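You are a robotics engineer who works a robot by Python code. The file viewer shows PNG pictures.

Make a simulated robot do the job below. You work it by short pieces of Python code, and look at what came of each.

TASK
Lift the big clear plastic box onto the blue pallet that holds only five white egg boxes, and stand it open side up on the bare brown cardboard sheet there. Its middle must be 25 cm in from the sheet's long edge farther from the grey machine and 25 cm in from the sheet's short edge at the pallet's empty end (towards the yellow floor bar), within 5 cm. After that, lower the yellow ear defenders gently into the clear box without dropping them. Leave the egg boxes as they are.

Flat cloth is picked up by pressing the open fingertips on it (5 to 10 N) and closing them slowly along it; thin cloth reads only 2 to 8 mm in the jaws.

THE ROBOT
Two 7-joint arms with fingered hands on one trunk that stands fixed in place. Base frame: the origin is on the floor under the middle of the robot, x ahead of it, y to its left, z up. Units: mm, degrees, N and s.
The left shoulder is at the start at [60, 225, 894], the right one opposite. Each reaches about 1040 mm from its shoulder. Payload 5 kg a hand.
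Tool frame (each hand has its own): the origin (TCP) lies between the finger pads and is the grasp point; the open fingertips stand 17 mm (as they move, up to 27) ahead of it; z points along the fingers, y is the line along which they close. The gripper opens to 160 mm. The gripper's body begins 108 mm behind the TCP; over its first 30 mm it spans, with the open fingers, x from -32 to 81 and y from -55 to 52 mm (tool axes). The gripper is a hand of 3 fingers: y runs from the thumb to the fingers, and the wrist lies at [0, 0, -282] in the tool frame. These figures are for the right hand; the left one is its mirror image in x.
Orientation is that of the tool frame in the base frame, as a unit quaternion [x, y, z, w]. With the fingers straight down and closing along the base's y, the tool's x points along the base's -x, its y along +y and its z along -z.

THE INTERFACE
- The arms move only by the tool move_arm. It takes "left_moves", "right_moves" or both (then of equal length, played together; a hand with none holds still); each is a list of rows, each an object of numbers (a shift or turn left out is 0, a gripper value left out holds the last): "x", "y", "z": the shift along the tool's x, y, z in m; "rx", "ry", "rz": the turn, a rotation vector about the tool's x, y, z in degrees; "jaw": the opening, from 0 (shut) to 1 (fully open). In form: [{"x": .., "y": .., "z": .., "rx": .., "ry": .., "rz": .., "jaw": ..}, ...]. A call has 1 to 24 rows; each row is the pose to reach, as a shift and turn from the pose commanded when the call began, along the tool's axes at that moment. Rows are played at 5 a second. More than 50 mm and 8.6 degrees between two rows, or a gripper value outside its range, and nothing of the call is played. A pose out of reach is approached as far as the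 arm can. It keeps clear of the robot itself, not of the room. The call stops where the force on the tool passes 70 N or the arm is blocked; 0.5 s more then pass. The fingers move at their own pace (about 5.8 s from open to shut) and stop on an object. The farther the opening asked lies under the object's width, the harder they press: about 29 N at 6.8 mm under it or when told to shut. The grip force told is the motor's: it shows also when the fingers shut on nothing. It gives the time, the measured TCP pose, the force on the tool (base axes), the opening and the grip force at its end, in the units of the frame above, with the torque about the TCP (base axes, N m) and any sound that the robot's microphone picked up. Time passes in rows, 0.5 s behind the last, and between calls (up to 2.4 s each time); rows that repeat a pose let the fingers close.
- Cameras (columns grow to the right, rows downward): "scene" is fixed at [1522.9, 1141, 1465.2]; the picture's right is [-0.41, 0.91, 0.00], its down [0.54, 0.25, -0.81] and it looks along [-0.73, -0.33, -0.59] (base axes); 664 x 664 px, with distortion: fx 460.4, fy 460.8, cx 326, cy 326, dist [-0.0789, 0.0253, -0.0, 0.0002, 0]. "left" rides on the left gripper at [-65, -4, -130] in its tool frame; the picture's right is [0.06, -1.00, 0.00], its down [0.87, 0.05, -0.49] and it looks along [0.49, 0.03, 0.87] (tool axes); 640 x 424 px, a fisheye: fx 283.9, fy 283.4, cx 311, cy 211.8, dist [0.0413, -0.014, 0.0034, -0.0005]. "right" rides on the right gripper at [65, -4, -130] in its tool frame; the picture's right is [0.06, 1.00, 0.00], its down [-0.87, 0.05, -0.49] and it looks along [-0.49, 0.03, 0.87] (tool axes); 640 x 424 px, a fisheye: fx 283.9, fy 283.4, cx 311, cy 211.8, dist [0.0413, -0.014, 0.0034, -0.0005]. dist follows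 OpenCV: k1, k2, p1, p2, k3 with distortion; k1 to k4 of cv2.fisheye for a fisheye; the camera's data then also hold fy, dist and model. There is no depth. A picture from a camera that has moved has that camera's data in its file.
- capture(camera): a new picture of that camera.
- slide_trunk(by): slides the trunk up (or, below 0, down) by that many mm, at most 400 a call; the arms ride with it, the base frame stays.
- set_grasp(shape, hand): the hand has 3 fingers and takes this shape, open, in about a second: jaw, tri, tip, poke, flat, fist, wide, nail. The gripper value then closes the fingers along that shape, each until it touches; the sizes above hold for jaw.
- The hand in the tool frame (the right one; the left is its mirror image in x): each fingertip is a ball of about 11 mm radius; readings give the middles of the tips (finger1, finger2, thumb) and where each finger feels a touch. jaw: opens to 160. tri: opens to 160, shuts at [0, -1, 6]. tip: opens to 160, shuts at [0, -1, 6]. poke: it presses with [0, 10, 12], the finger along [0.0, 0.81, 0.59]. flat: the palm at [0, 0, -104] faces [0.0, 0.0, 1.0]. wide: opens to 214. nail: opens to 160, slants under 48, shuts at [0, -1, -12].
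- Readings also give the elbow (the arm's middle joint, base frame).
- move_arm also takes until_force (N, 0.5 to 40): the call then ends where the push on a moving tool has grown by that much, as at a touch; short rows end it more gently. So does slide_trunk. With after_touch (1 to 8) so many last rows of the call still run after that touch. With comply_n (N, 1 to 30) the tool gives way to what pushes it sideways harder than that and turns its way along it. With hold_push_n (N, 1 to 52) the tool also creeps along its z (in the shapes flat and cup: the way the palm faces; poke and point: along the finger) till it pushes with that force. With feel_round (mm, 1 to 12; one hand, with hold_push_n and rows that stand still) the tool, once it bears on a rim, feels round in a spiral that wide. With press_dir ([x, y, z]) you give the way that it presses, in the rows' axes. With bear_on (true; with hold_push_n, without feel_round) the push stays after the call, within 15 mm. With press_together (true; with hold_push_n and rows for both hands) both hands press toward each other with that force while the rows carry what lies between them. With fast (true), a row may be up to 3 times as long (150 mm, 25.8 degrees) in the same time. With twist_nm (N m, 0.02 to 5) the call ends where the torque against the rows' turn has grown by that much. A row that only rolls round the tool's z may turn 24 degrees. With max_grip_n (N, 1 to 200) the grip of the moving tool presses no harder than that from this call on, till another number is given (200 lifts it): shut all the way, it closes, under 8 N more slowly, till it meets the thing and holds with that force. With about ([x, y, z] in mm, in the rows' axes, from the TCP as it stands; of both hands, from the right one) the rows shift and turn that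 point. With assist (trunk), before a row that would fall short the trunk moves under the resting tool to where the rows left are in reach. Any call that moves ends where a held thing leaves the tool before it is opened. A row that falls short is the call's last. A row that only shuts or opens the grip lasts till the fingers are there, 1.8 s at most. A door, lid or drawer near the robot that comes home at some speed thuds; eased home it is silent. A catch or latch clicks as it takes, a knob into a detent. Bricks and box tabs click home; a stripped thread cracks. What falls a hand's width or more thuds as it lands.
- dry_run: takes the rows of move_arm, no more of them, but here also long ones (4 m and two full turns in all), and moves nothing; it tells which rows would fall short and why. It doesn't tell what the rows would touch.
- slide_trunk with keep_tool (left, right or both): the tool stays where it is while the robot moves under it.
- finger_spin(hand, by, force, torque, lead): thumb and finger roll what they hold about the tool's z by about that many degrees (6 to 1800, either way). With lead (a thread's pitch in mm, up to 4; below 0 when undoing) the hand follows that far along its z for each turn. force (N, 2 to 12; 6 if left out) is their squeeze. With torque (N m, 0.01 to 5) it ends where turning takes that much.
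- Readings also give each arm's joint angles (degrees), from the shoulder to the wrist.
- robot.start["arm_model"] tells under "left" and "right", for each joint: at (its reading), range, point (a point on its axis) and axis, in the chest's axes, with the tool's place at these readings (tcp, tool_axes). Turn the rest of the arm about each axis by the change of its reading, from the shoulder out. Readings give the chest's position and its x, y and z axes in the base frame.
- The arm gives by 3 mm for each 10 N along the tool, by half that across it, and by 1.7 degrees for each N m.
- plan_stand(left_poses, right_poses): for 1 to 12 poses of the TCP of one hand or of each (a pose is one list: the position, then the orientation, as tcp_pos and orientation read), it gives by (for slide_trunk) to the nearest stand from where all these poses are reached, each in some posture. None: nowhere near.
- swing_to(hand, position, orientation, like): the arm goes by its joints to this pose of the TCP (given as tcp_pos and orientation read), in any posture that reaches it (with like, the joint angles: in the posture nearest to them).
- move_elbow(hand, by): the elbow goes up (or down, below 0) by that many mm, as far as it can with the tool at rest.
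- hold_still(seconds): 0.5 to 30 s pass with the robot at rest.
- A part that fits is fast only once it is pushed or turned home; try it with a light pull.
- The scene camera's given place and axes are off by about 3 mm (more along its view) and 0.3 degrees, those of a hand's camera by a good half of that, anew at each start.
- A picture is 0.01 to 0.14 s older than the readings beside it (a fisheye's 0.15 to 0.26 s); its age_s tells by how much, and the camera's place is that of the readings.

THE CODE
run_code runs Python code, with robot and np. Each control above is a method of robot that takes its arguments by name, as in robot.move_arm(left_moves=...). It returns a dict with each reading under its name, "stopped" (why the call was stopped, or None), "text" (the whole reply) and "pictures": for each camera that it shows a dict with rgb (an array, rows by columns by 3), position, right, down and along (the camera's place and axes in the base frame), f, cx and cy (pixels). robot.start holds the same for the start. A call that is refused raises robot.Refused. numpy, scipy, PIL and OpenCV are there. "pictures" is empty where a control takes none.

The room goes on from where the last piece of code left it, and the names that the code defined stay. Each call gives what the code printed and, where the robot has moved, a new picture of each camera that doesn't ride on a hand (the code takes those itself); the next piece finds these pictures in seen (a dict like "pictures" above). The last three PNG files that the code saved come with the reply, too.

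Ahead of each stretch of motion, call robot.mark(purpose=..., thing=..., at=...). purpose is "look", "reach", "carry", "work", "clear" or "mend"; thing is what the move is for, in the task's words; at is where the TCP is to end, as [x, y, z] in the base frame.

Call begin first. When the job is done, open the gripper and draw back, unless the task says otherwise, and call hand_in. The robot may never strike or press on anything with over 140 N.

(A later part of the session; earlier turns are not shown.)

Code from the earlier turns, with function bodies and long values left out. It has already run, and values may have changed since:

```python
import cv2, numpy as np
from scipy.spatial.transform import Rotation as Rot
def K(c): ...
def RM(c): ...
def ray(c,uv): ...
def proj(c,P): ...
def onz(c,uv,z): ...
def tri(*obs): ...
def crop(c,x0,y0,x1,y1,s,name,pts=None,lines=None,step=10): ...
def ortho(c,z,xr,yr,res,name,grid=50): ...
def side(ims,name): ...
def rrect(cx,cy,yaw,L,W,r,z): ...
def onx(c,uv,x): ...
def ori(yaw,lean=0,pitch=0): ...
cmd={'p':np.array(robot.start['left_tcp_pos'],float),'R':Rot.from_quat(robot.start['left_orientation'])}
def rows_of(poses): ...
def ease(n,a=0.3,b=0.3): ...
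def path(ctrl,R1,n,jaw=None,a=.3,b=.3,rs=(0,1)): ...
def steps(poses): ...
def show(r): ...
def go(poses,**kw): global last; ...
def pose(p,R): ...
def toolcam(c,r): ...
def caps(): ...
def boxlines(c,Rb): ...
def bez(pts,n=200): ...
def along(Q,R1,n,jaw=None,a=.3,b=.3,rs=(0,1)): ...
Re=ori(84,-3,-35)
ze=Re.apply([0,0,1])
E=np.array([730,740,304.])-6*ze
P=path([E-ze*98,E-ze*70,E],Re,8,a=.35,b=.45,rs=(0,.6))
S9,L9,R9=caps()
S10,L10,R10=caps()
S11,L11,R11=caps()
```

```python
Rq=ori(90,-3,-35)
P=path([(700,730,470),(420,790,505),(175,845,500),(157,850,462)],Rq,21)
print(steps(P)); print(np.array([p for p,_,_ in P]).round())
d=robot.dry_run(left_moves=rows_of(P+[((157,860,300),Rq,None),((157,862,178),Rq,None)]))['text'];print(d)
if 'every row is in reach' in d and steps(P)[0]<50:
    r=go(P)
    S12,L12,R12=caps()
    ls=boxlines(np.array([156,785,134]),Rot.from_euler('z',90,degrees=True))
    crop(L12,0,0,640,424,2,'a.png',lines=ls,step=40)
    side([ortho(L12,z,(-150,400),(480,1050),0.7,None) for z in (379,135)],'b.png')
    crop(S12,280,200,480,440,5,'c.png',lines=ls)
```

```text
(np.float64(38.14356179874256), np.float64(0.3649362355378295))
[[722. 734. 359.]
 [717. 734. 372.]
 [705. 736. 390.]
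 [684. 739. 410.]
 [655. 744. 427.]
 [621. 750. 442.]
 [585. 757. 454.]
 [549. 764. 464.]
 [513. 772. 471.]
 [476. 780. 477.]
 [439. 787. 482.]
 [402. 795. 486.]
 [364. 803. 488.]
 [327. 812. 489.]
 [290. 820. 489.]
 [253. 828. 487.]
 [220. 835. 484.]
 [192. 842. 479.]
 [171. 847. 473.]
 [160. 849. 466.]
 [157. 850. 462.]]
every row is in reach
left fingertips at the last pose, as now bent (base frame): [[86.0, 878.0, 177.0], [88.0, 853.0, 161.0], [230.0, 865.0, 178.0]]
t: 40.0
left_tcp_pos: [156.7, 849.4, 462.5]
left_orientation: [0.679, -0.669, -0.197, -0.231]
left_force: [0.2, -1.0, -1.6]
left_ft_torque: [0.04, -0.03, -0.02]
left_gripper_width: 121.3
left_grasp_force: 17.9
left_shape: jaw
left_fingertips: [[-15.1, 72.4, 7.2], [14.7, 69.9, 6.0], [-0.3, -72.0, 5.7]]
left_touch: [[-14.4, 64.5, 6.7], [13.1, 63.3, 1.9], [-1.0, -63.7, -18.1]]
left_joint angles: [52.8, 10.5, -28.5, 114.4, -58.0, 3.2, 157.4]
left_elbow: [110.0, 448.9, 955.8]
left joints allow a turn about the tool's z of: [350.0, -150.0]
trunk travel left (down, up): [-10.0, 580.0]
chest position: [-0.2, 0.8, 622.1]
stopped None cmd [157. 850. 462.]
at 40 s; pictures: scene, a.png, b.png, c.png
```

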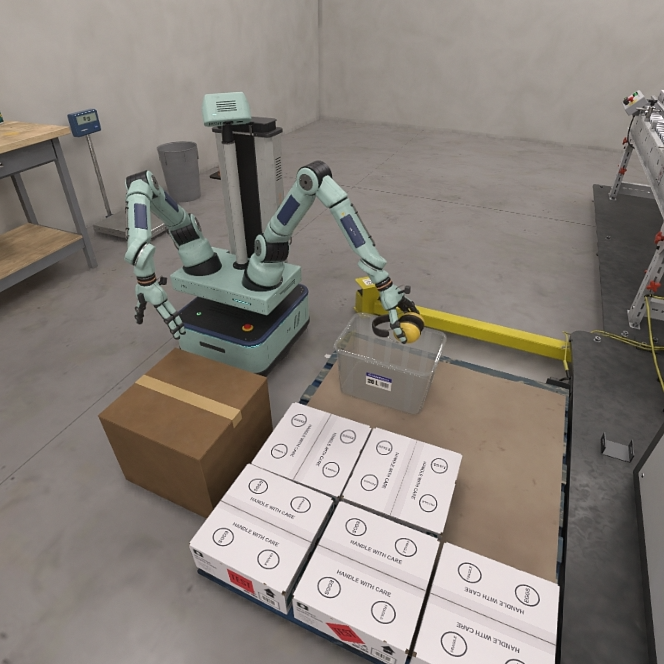

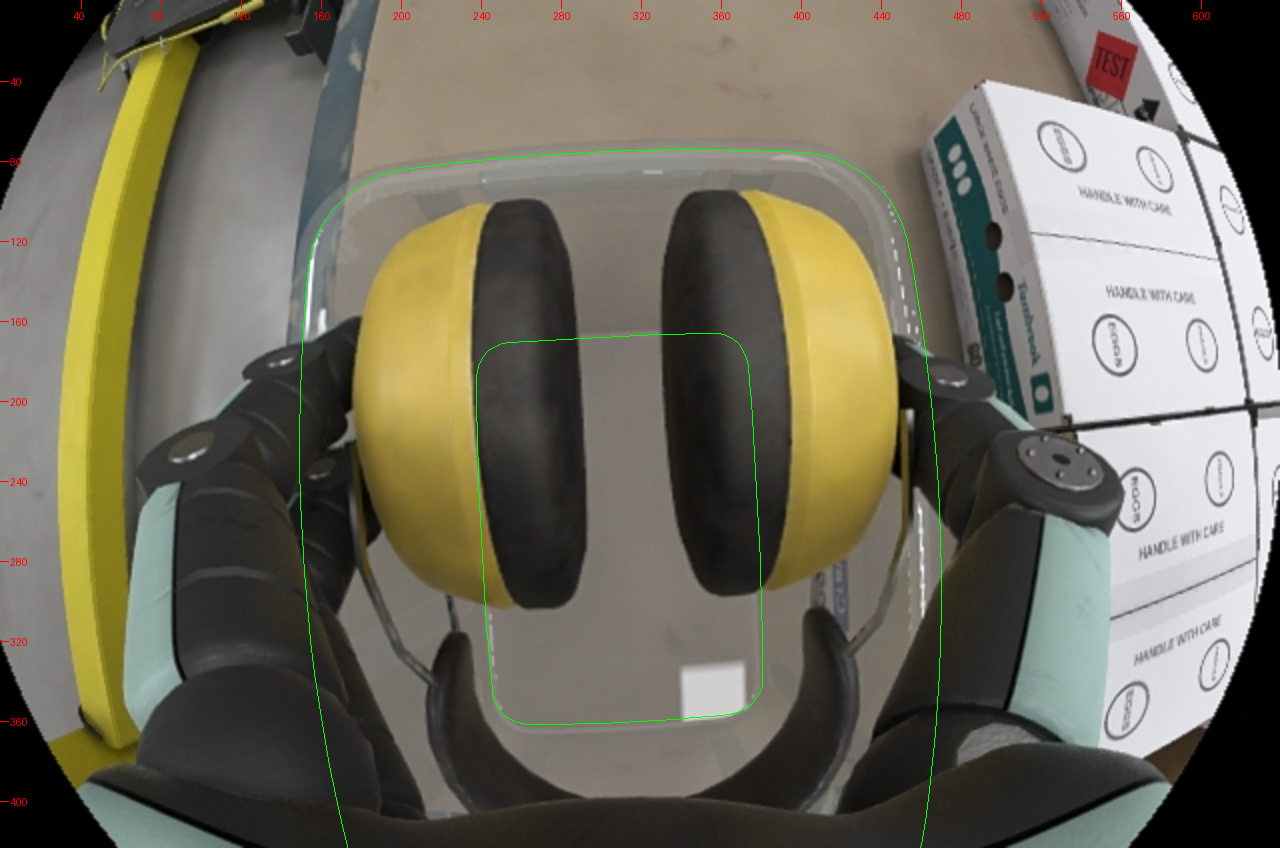

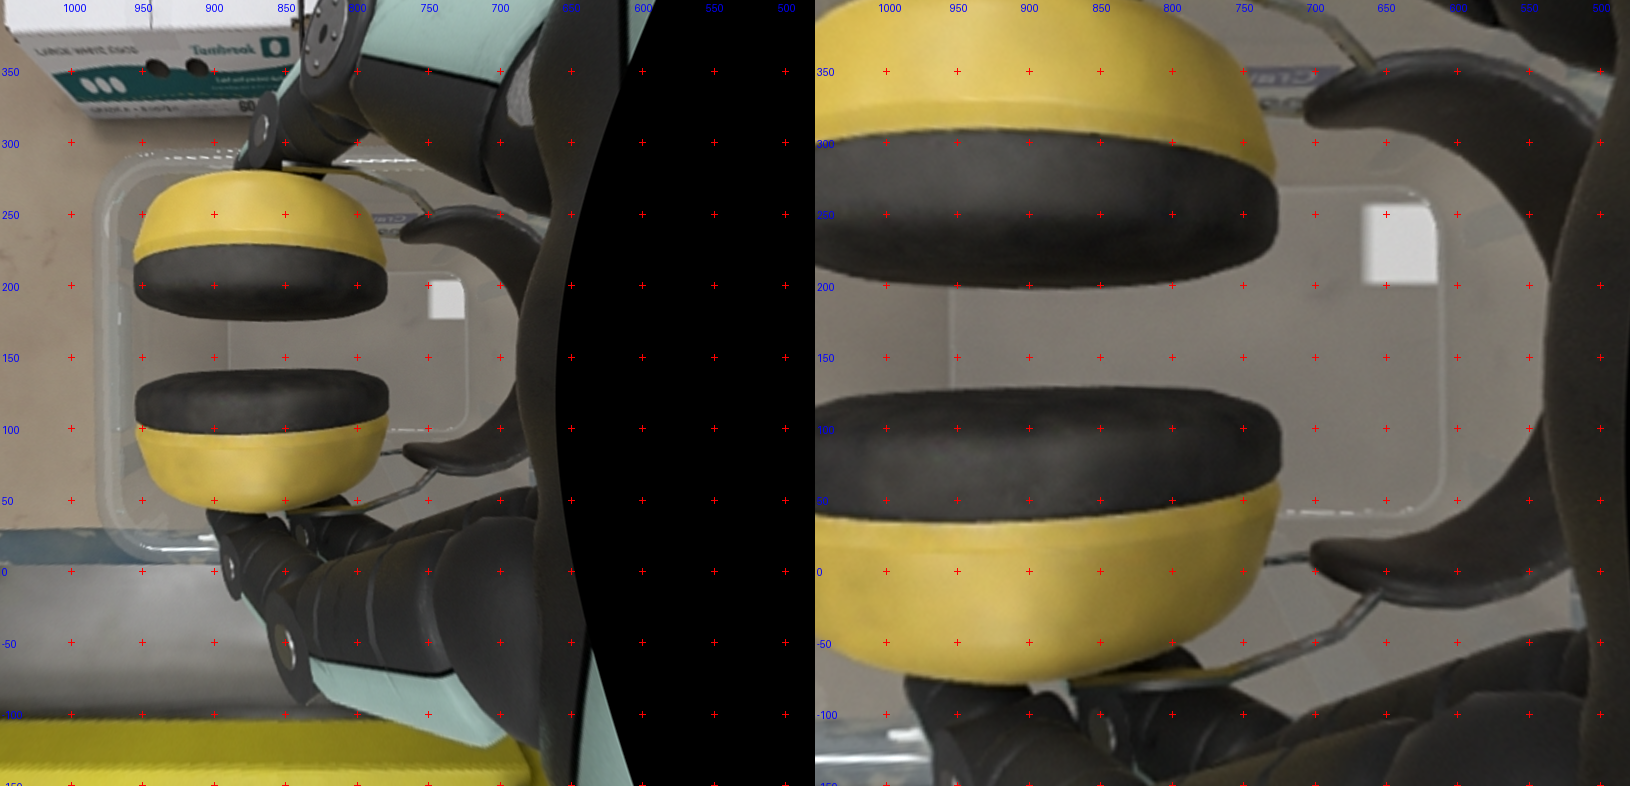

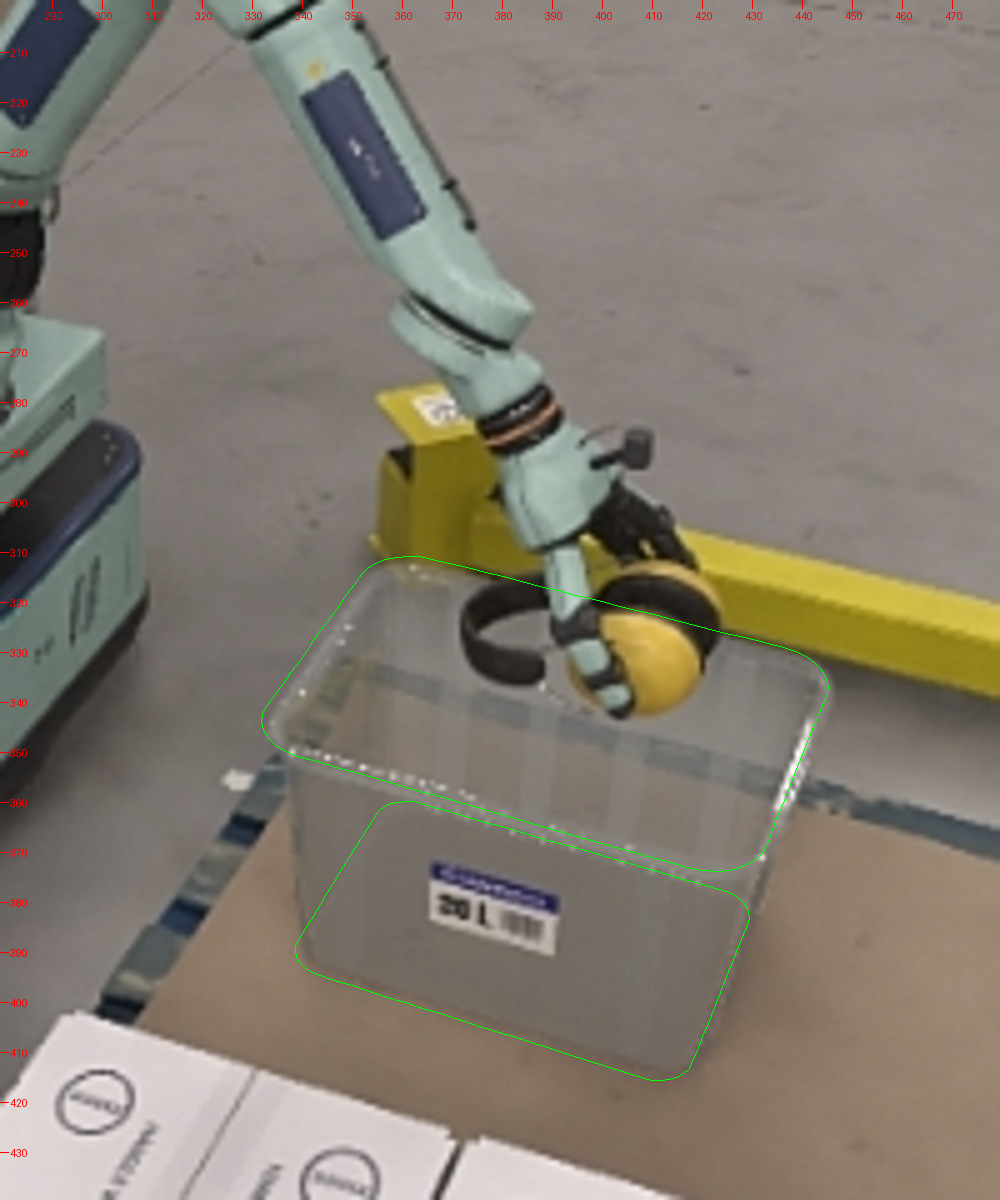

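```python
robot.mark(purpose='carry',thing='yellow ear defenders',at=[155,860,181])
P=path([(155,858,400),(155,860,300),(155,860,198)],Rq,14,a=.3,b=.4)
print(steps(P))
r=go(P)
if not r['stopped'] and np.linalg.norm(np.array(r['left_force'])-[0,0,-2.2])<2.5:
    p0=cmd['p'].copy()
    r=go([(p0-[0,0,2.5*i],Rq,None) for i in range(1,13)],until_force=4)
S13,L13,R13=caps()
crop(L13,0,0,640,424,2,'a.png',lines=ls,step=40)
crop(S13,280,240,480,440,5,'c.png',lines=ls)
```

```text
(np.float64(25.258632870638134), np.float64(1.4939299290939318e-14))
t: 43.2
left_tcp_pos: [156.7, 858.8, 198.3]
left_orientation: [0.679, -0.668, -0.197, -0.231]
left_force: [0.0, -1.0, -2.1]
left_ft_torque: [0.03, 0.0, -0.01]
left_gripper_width: 121.3
left_grasp_force: 18.3
left_shape: jaw
left_fingertips: [[-15.1, 72.4, 7.2], [14.7, 69.9, 6.0], [-0.3, -72.0, 5.7]]
left_touch: [[-14.3, 63.6, 7.4], [12.3, 63.2, 2.1], [0.1, -63.2, -17.8]]
left_joint angles: [54.1, 49.9, -36.2, 106.1, -12.4, -31.1, 145.9]
left_elbow: [233.1, 565.6, 746.0]
left joints allow a turn about the tool's z of: [360.0, -180.0]
trunk travel left (down, up): [-10.0, 580.0]
chest position: [-0.1, 0.2, 620.8]
stopped None cmd [155. 860. 198.]
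t: 45.4
left_tcp_pos: [154.7, 860.7, 185.2]
left_orientation: [0.679, -0.669, -0.196, -0.23]
left_force: [0.6, -0.7, -0.3]
left_ft_torque: [-0.02, -0.05, -0.04]
left_gripper_width: 120.8
left_grasp_force: 18.4
left_shape: jaw
left_fingertips: [[-15.1, 72.4, 7.2], [14.7, 69.9, 6.0], [-0.3, -72.0, 5.7]]
left_touch: [[-15.6, 64.3, 6.8], [12.4, 61.9, 2.4], [0.4, -63.3, -18.0]]
left_joint angles: [55.0, 51.5, -35.4, 104.9, -11.4, -31.7, 145.6]
left_elbow: [231.8, 570.1, 735.0]
left joints allow a turn about the tool's z of: [360.0, -180.0]
trunk travel left (down, up): [-10.0, 580.0]
chest position: [-0.1, 0.2, 620.8]
stopped in row 8 (left hand): the force on the tool changed by as much as was asked; the commanded pose now lies on the row's line, as far along as the tool got
stopped stopped in row 8 (left hand): the force on the tool changed by as much as was asked; the commanded pose now lies on the row's line, as far along as the tool got cmd [154.7 860.7 185.2]
at 45 s; pictures: scene, a.png, c.png
```

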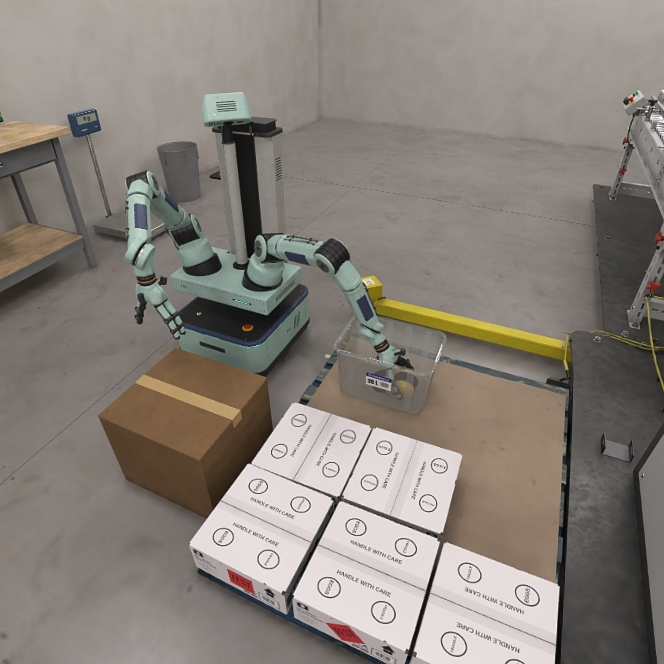

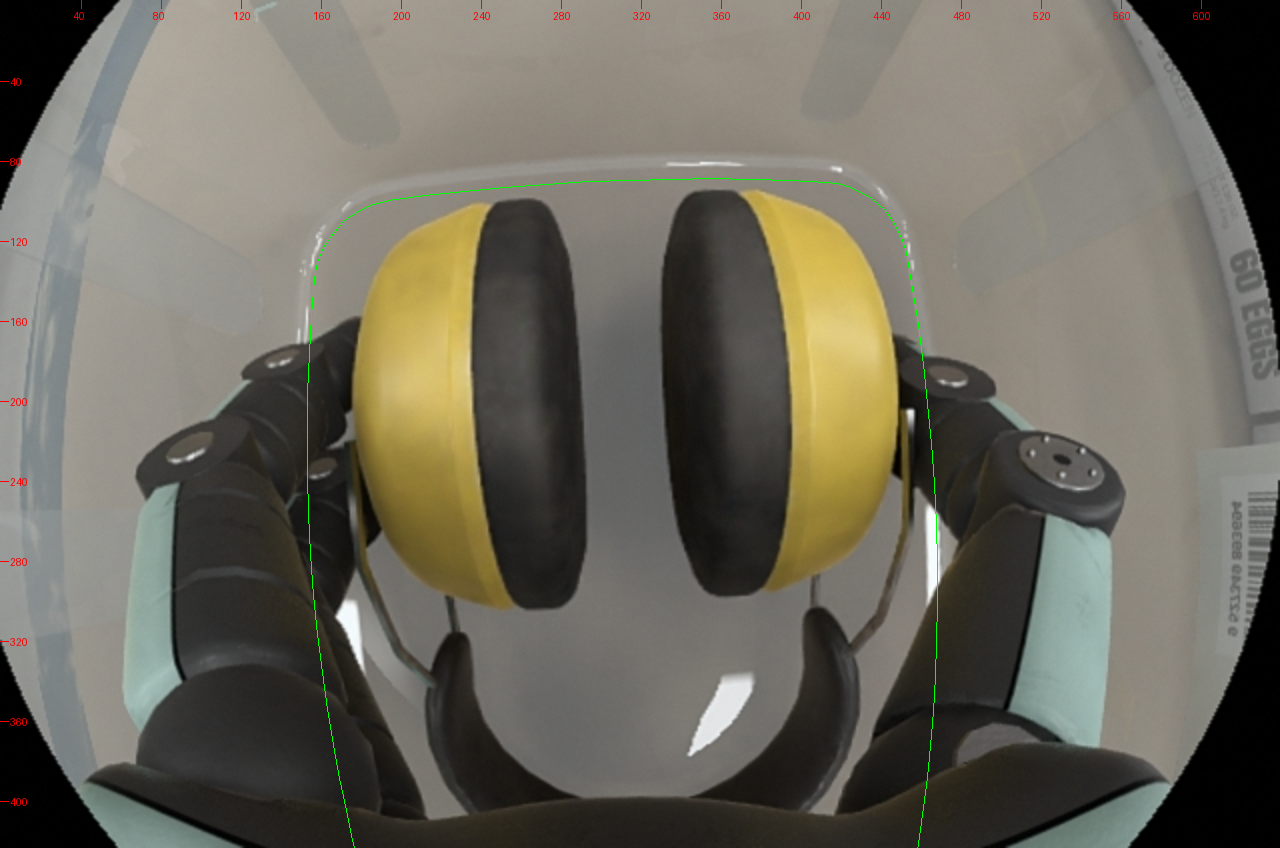

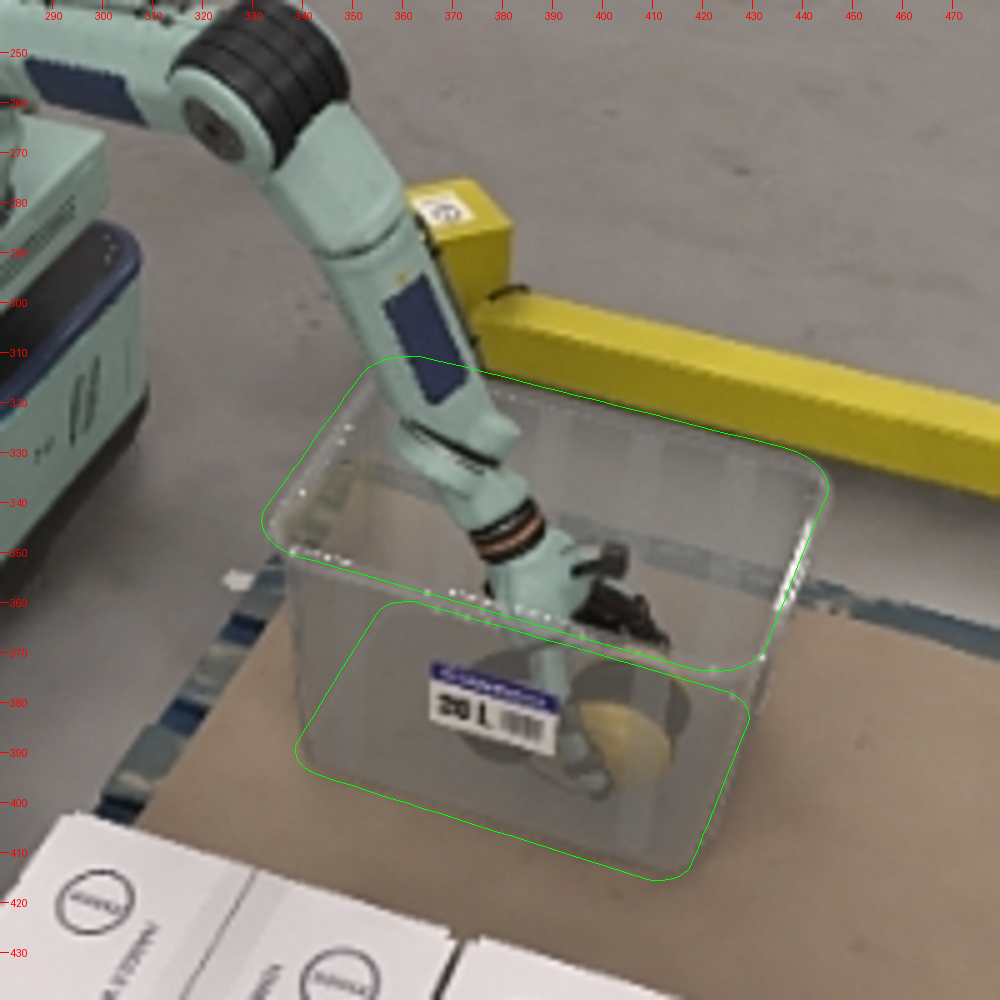

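```python
robot.mark(purpose='clear',thing='yellow ear defenders',at=[154,760,540])
p0=cmd['p'].copy(); cmd_R=cmd['R']
P=[(p0,cmd_R,0.95)]+path([(154,825,260),(154,800,380),(154,760,540)],ori(90,-3,-15),15,jaw=0.95,a=.35,b=.3,rs=(.2,1))
print(steps(P)); d=robot.dry_run(left_moves=rows_of(P))['text'];print(d)
if 'every row is in reach' in d:
    r=go(P)
S14,L14,R14=caps()
crop(L14,0,0,640,424,2,'a.png',lines=ls,step=40)
side([ortho(c,137,(-180,520),(460,1050),0.8,None) for c in (L14,S14)],'b.png')
crop(S14,280,240,480,440,5,'c.png',lines=ls)
```

```text
(np.float64(32.16051301504492), np.float64(2.1851610429039714))
every row is in reach
left fingertips at the last pose, as now bent (base frame): [[82.0, 775.0, 531.0], [85.0, 746.0, 524.0], [226.0, 760.0, 537.0]]
t: 50.9
left_tcp_pos: [152.8, 759.1, 537.7]
left_orientation: [0.703, -0.699, -0.074, -0.111]
left_force: [-0.4, 0.8, -0.1]
left_ft_torque: [0.04, -0.01, 0.01]
left_gripper_width: 150.9
left_grasp_force: 0.1
left_shape: jaw
left_fingertips: [[-14.5, 86.3, 6.2], [14.9, 86.1, 6.0], [-0.1, -88.1, 5.1]]
left_joint angles: [88.6, -1.5, 10.3, 108.8, -17.2, 43.9, 93.6]
left_elbow: [69.6, 386.9, 990.0]
left joints allow a turn about the tool's z of: [260.0, -80.0]
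trunk travel left (down, up): [-10.0, 580.0]
chest position: [0.1, 0.2, 622.5]
stopped None cmd [154. 760. 540.]
at 51 s; pictures: scene, a.png, b.png, c.png
```

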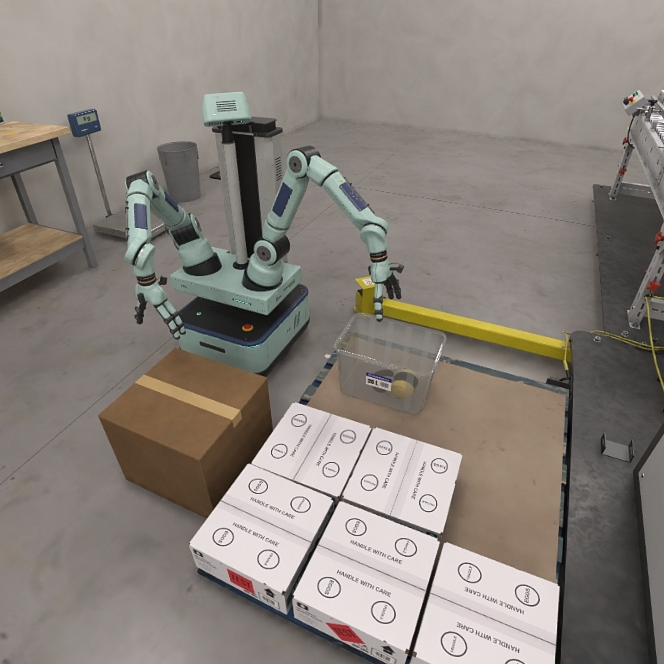

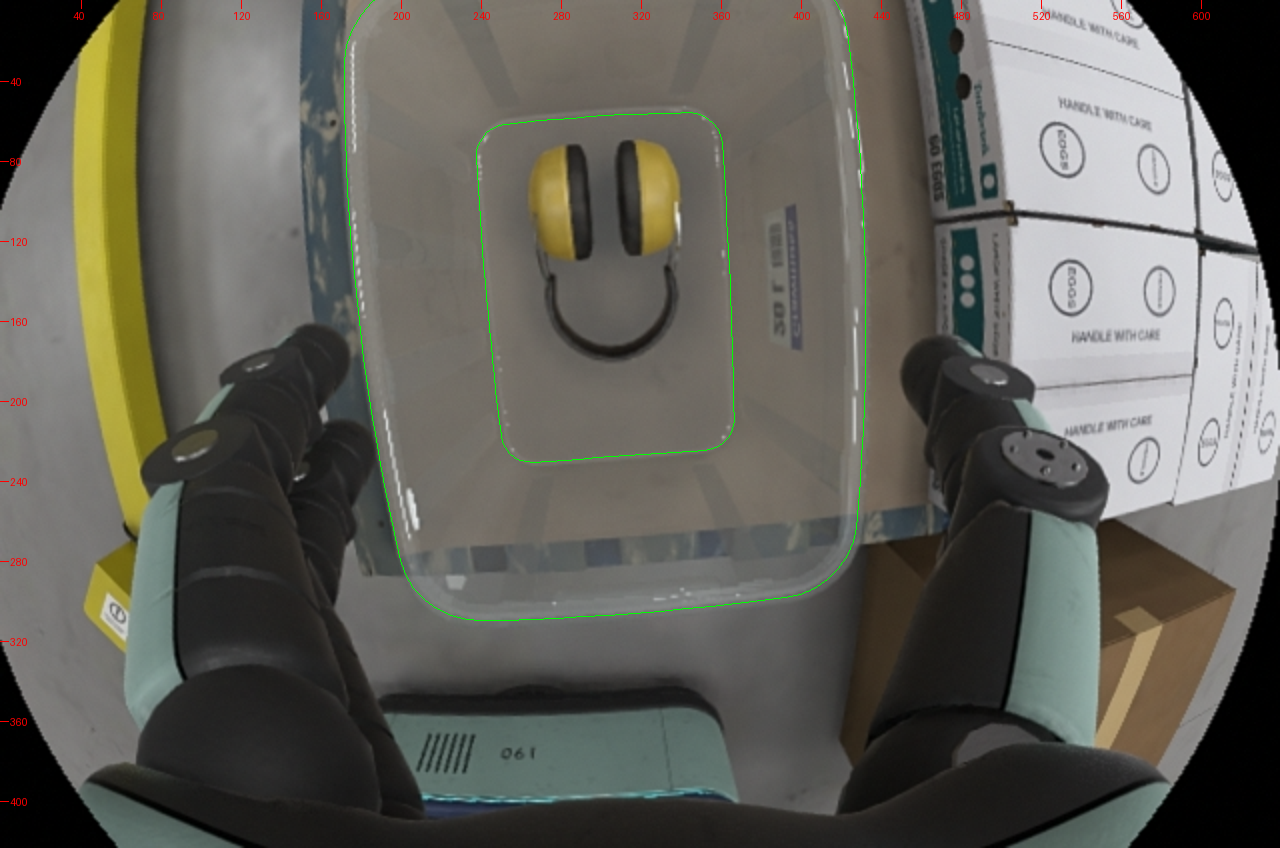

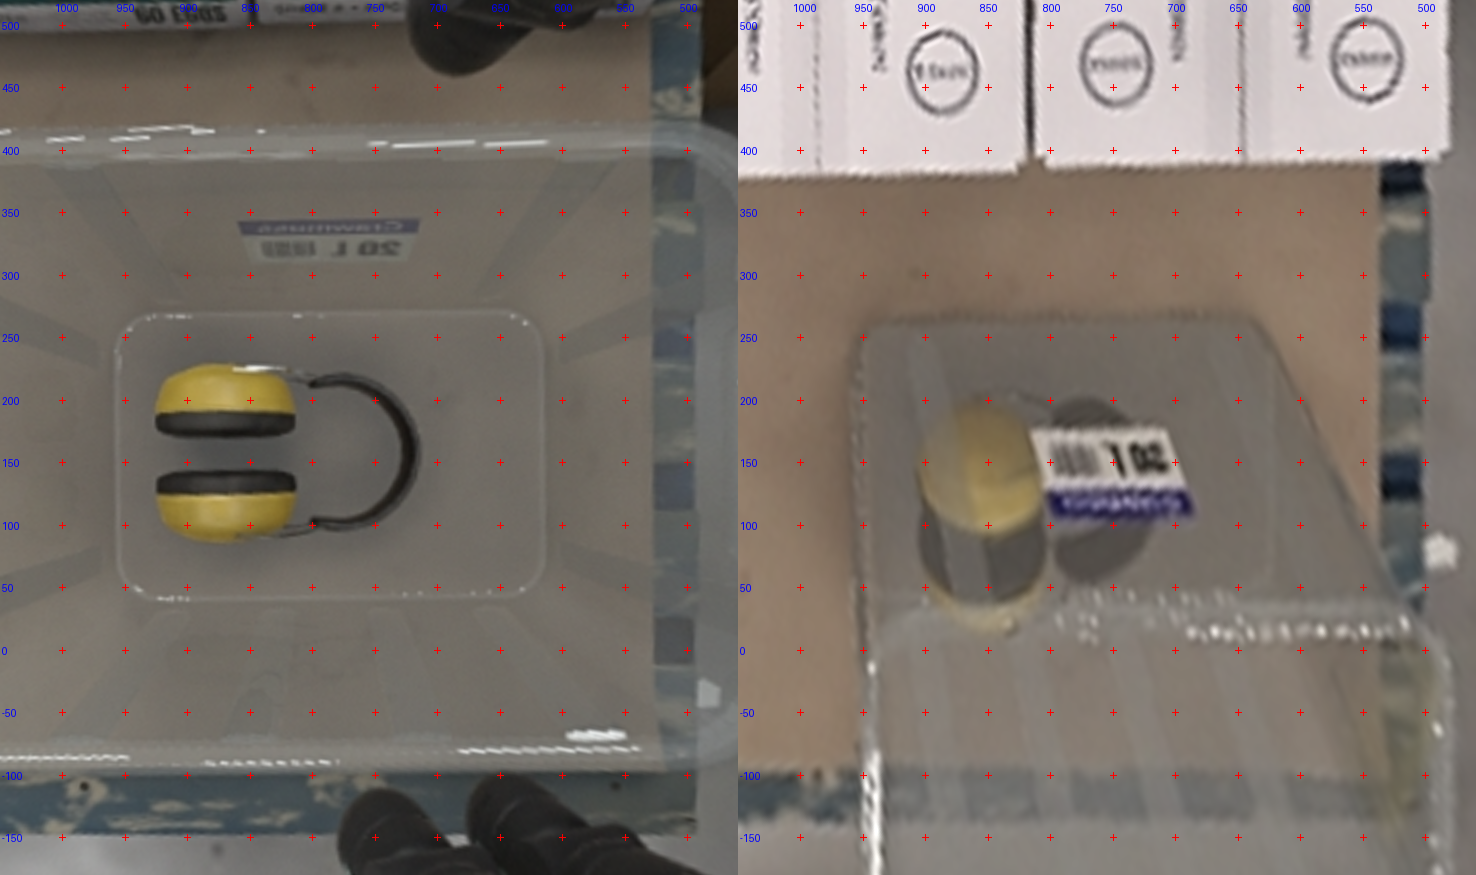

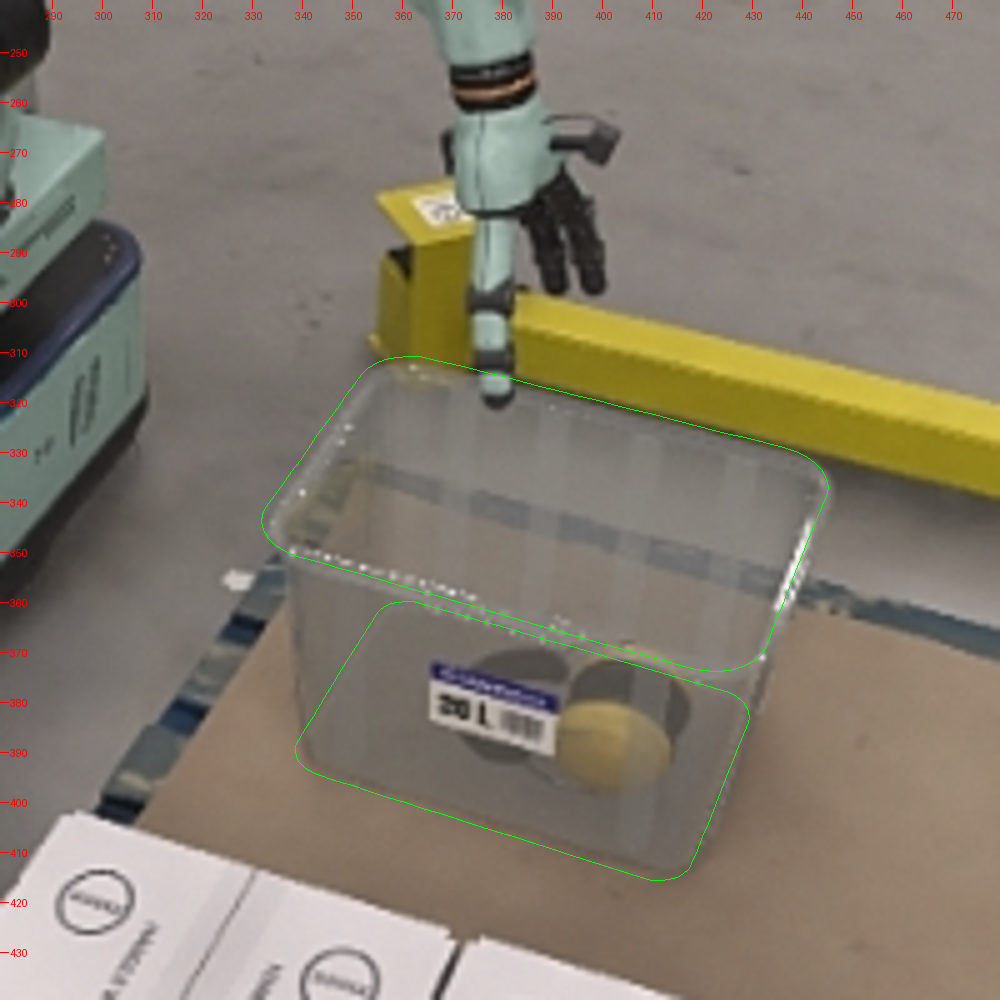

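Request:
hand_in()

```text
Handed in.
```

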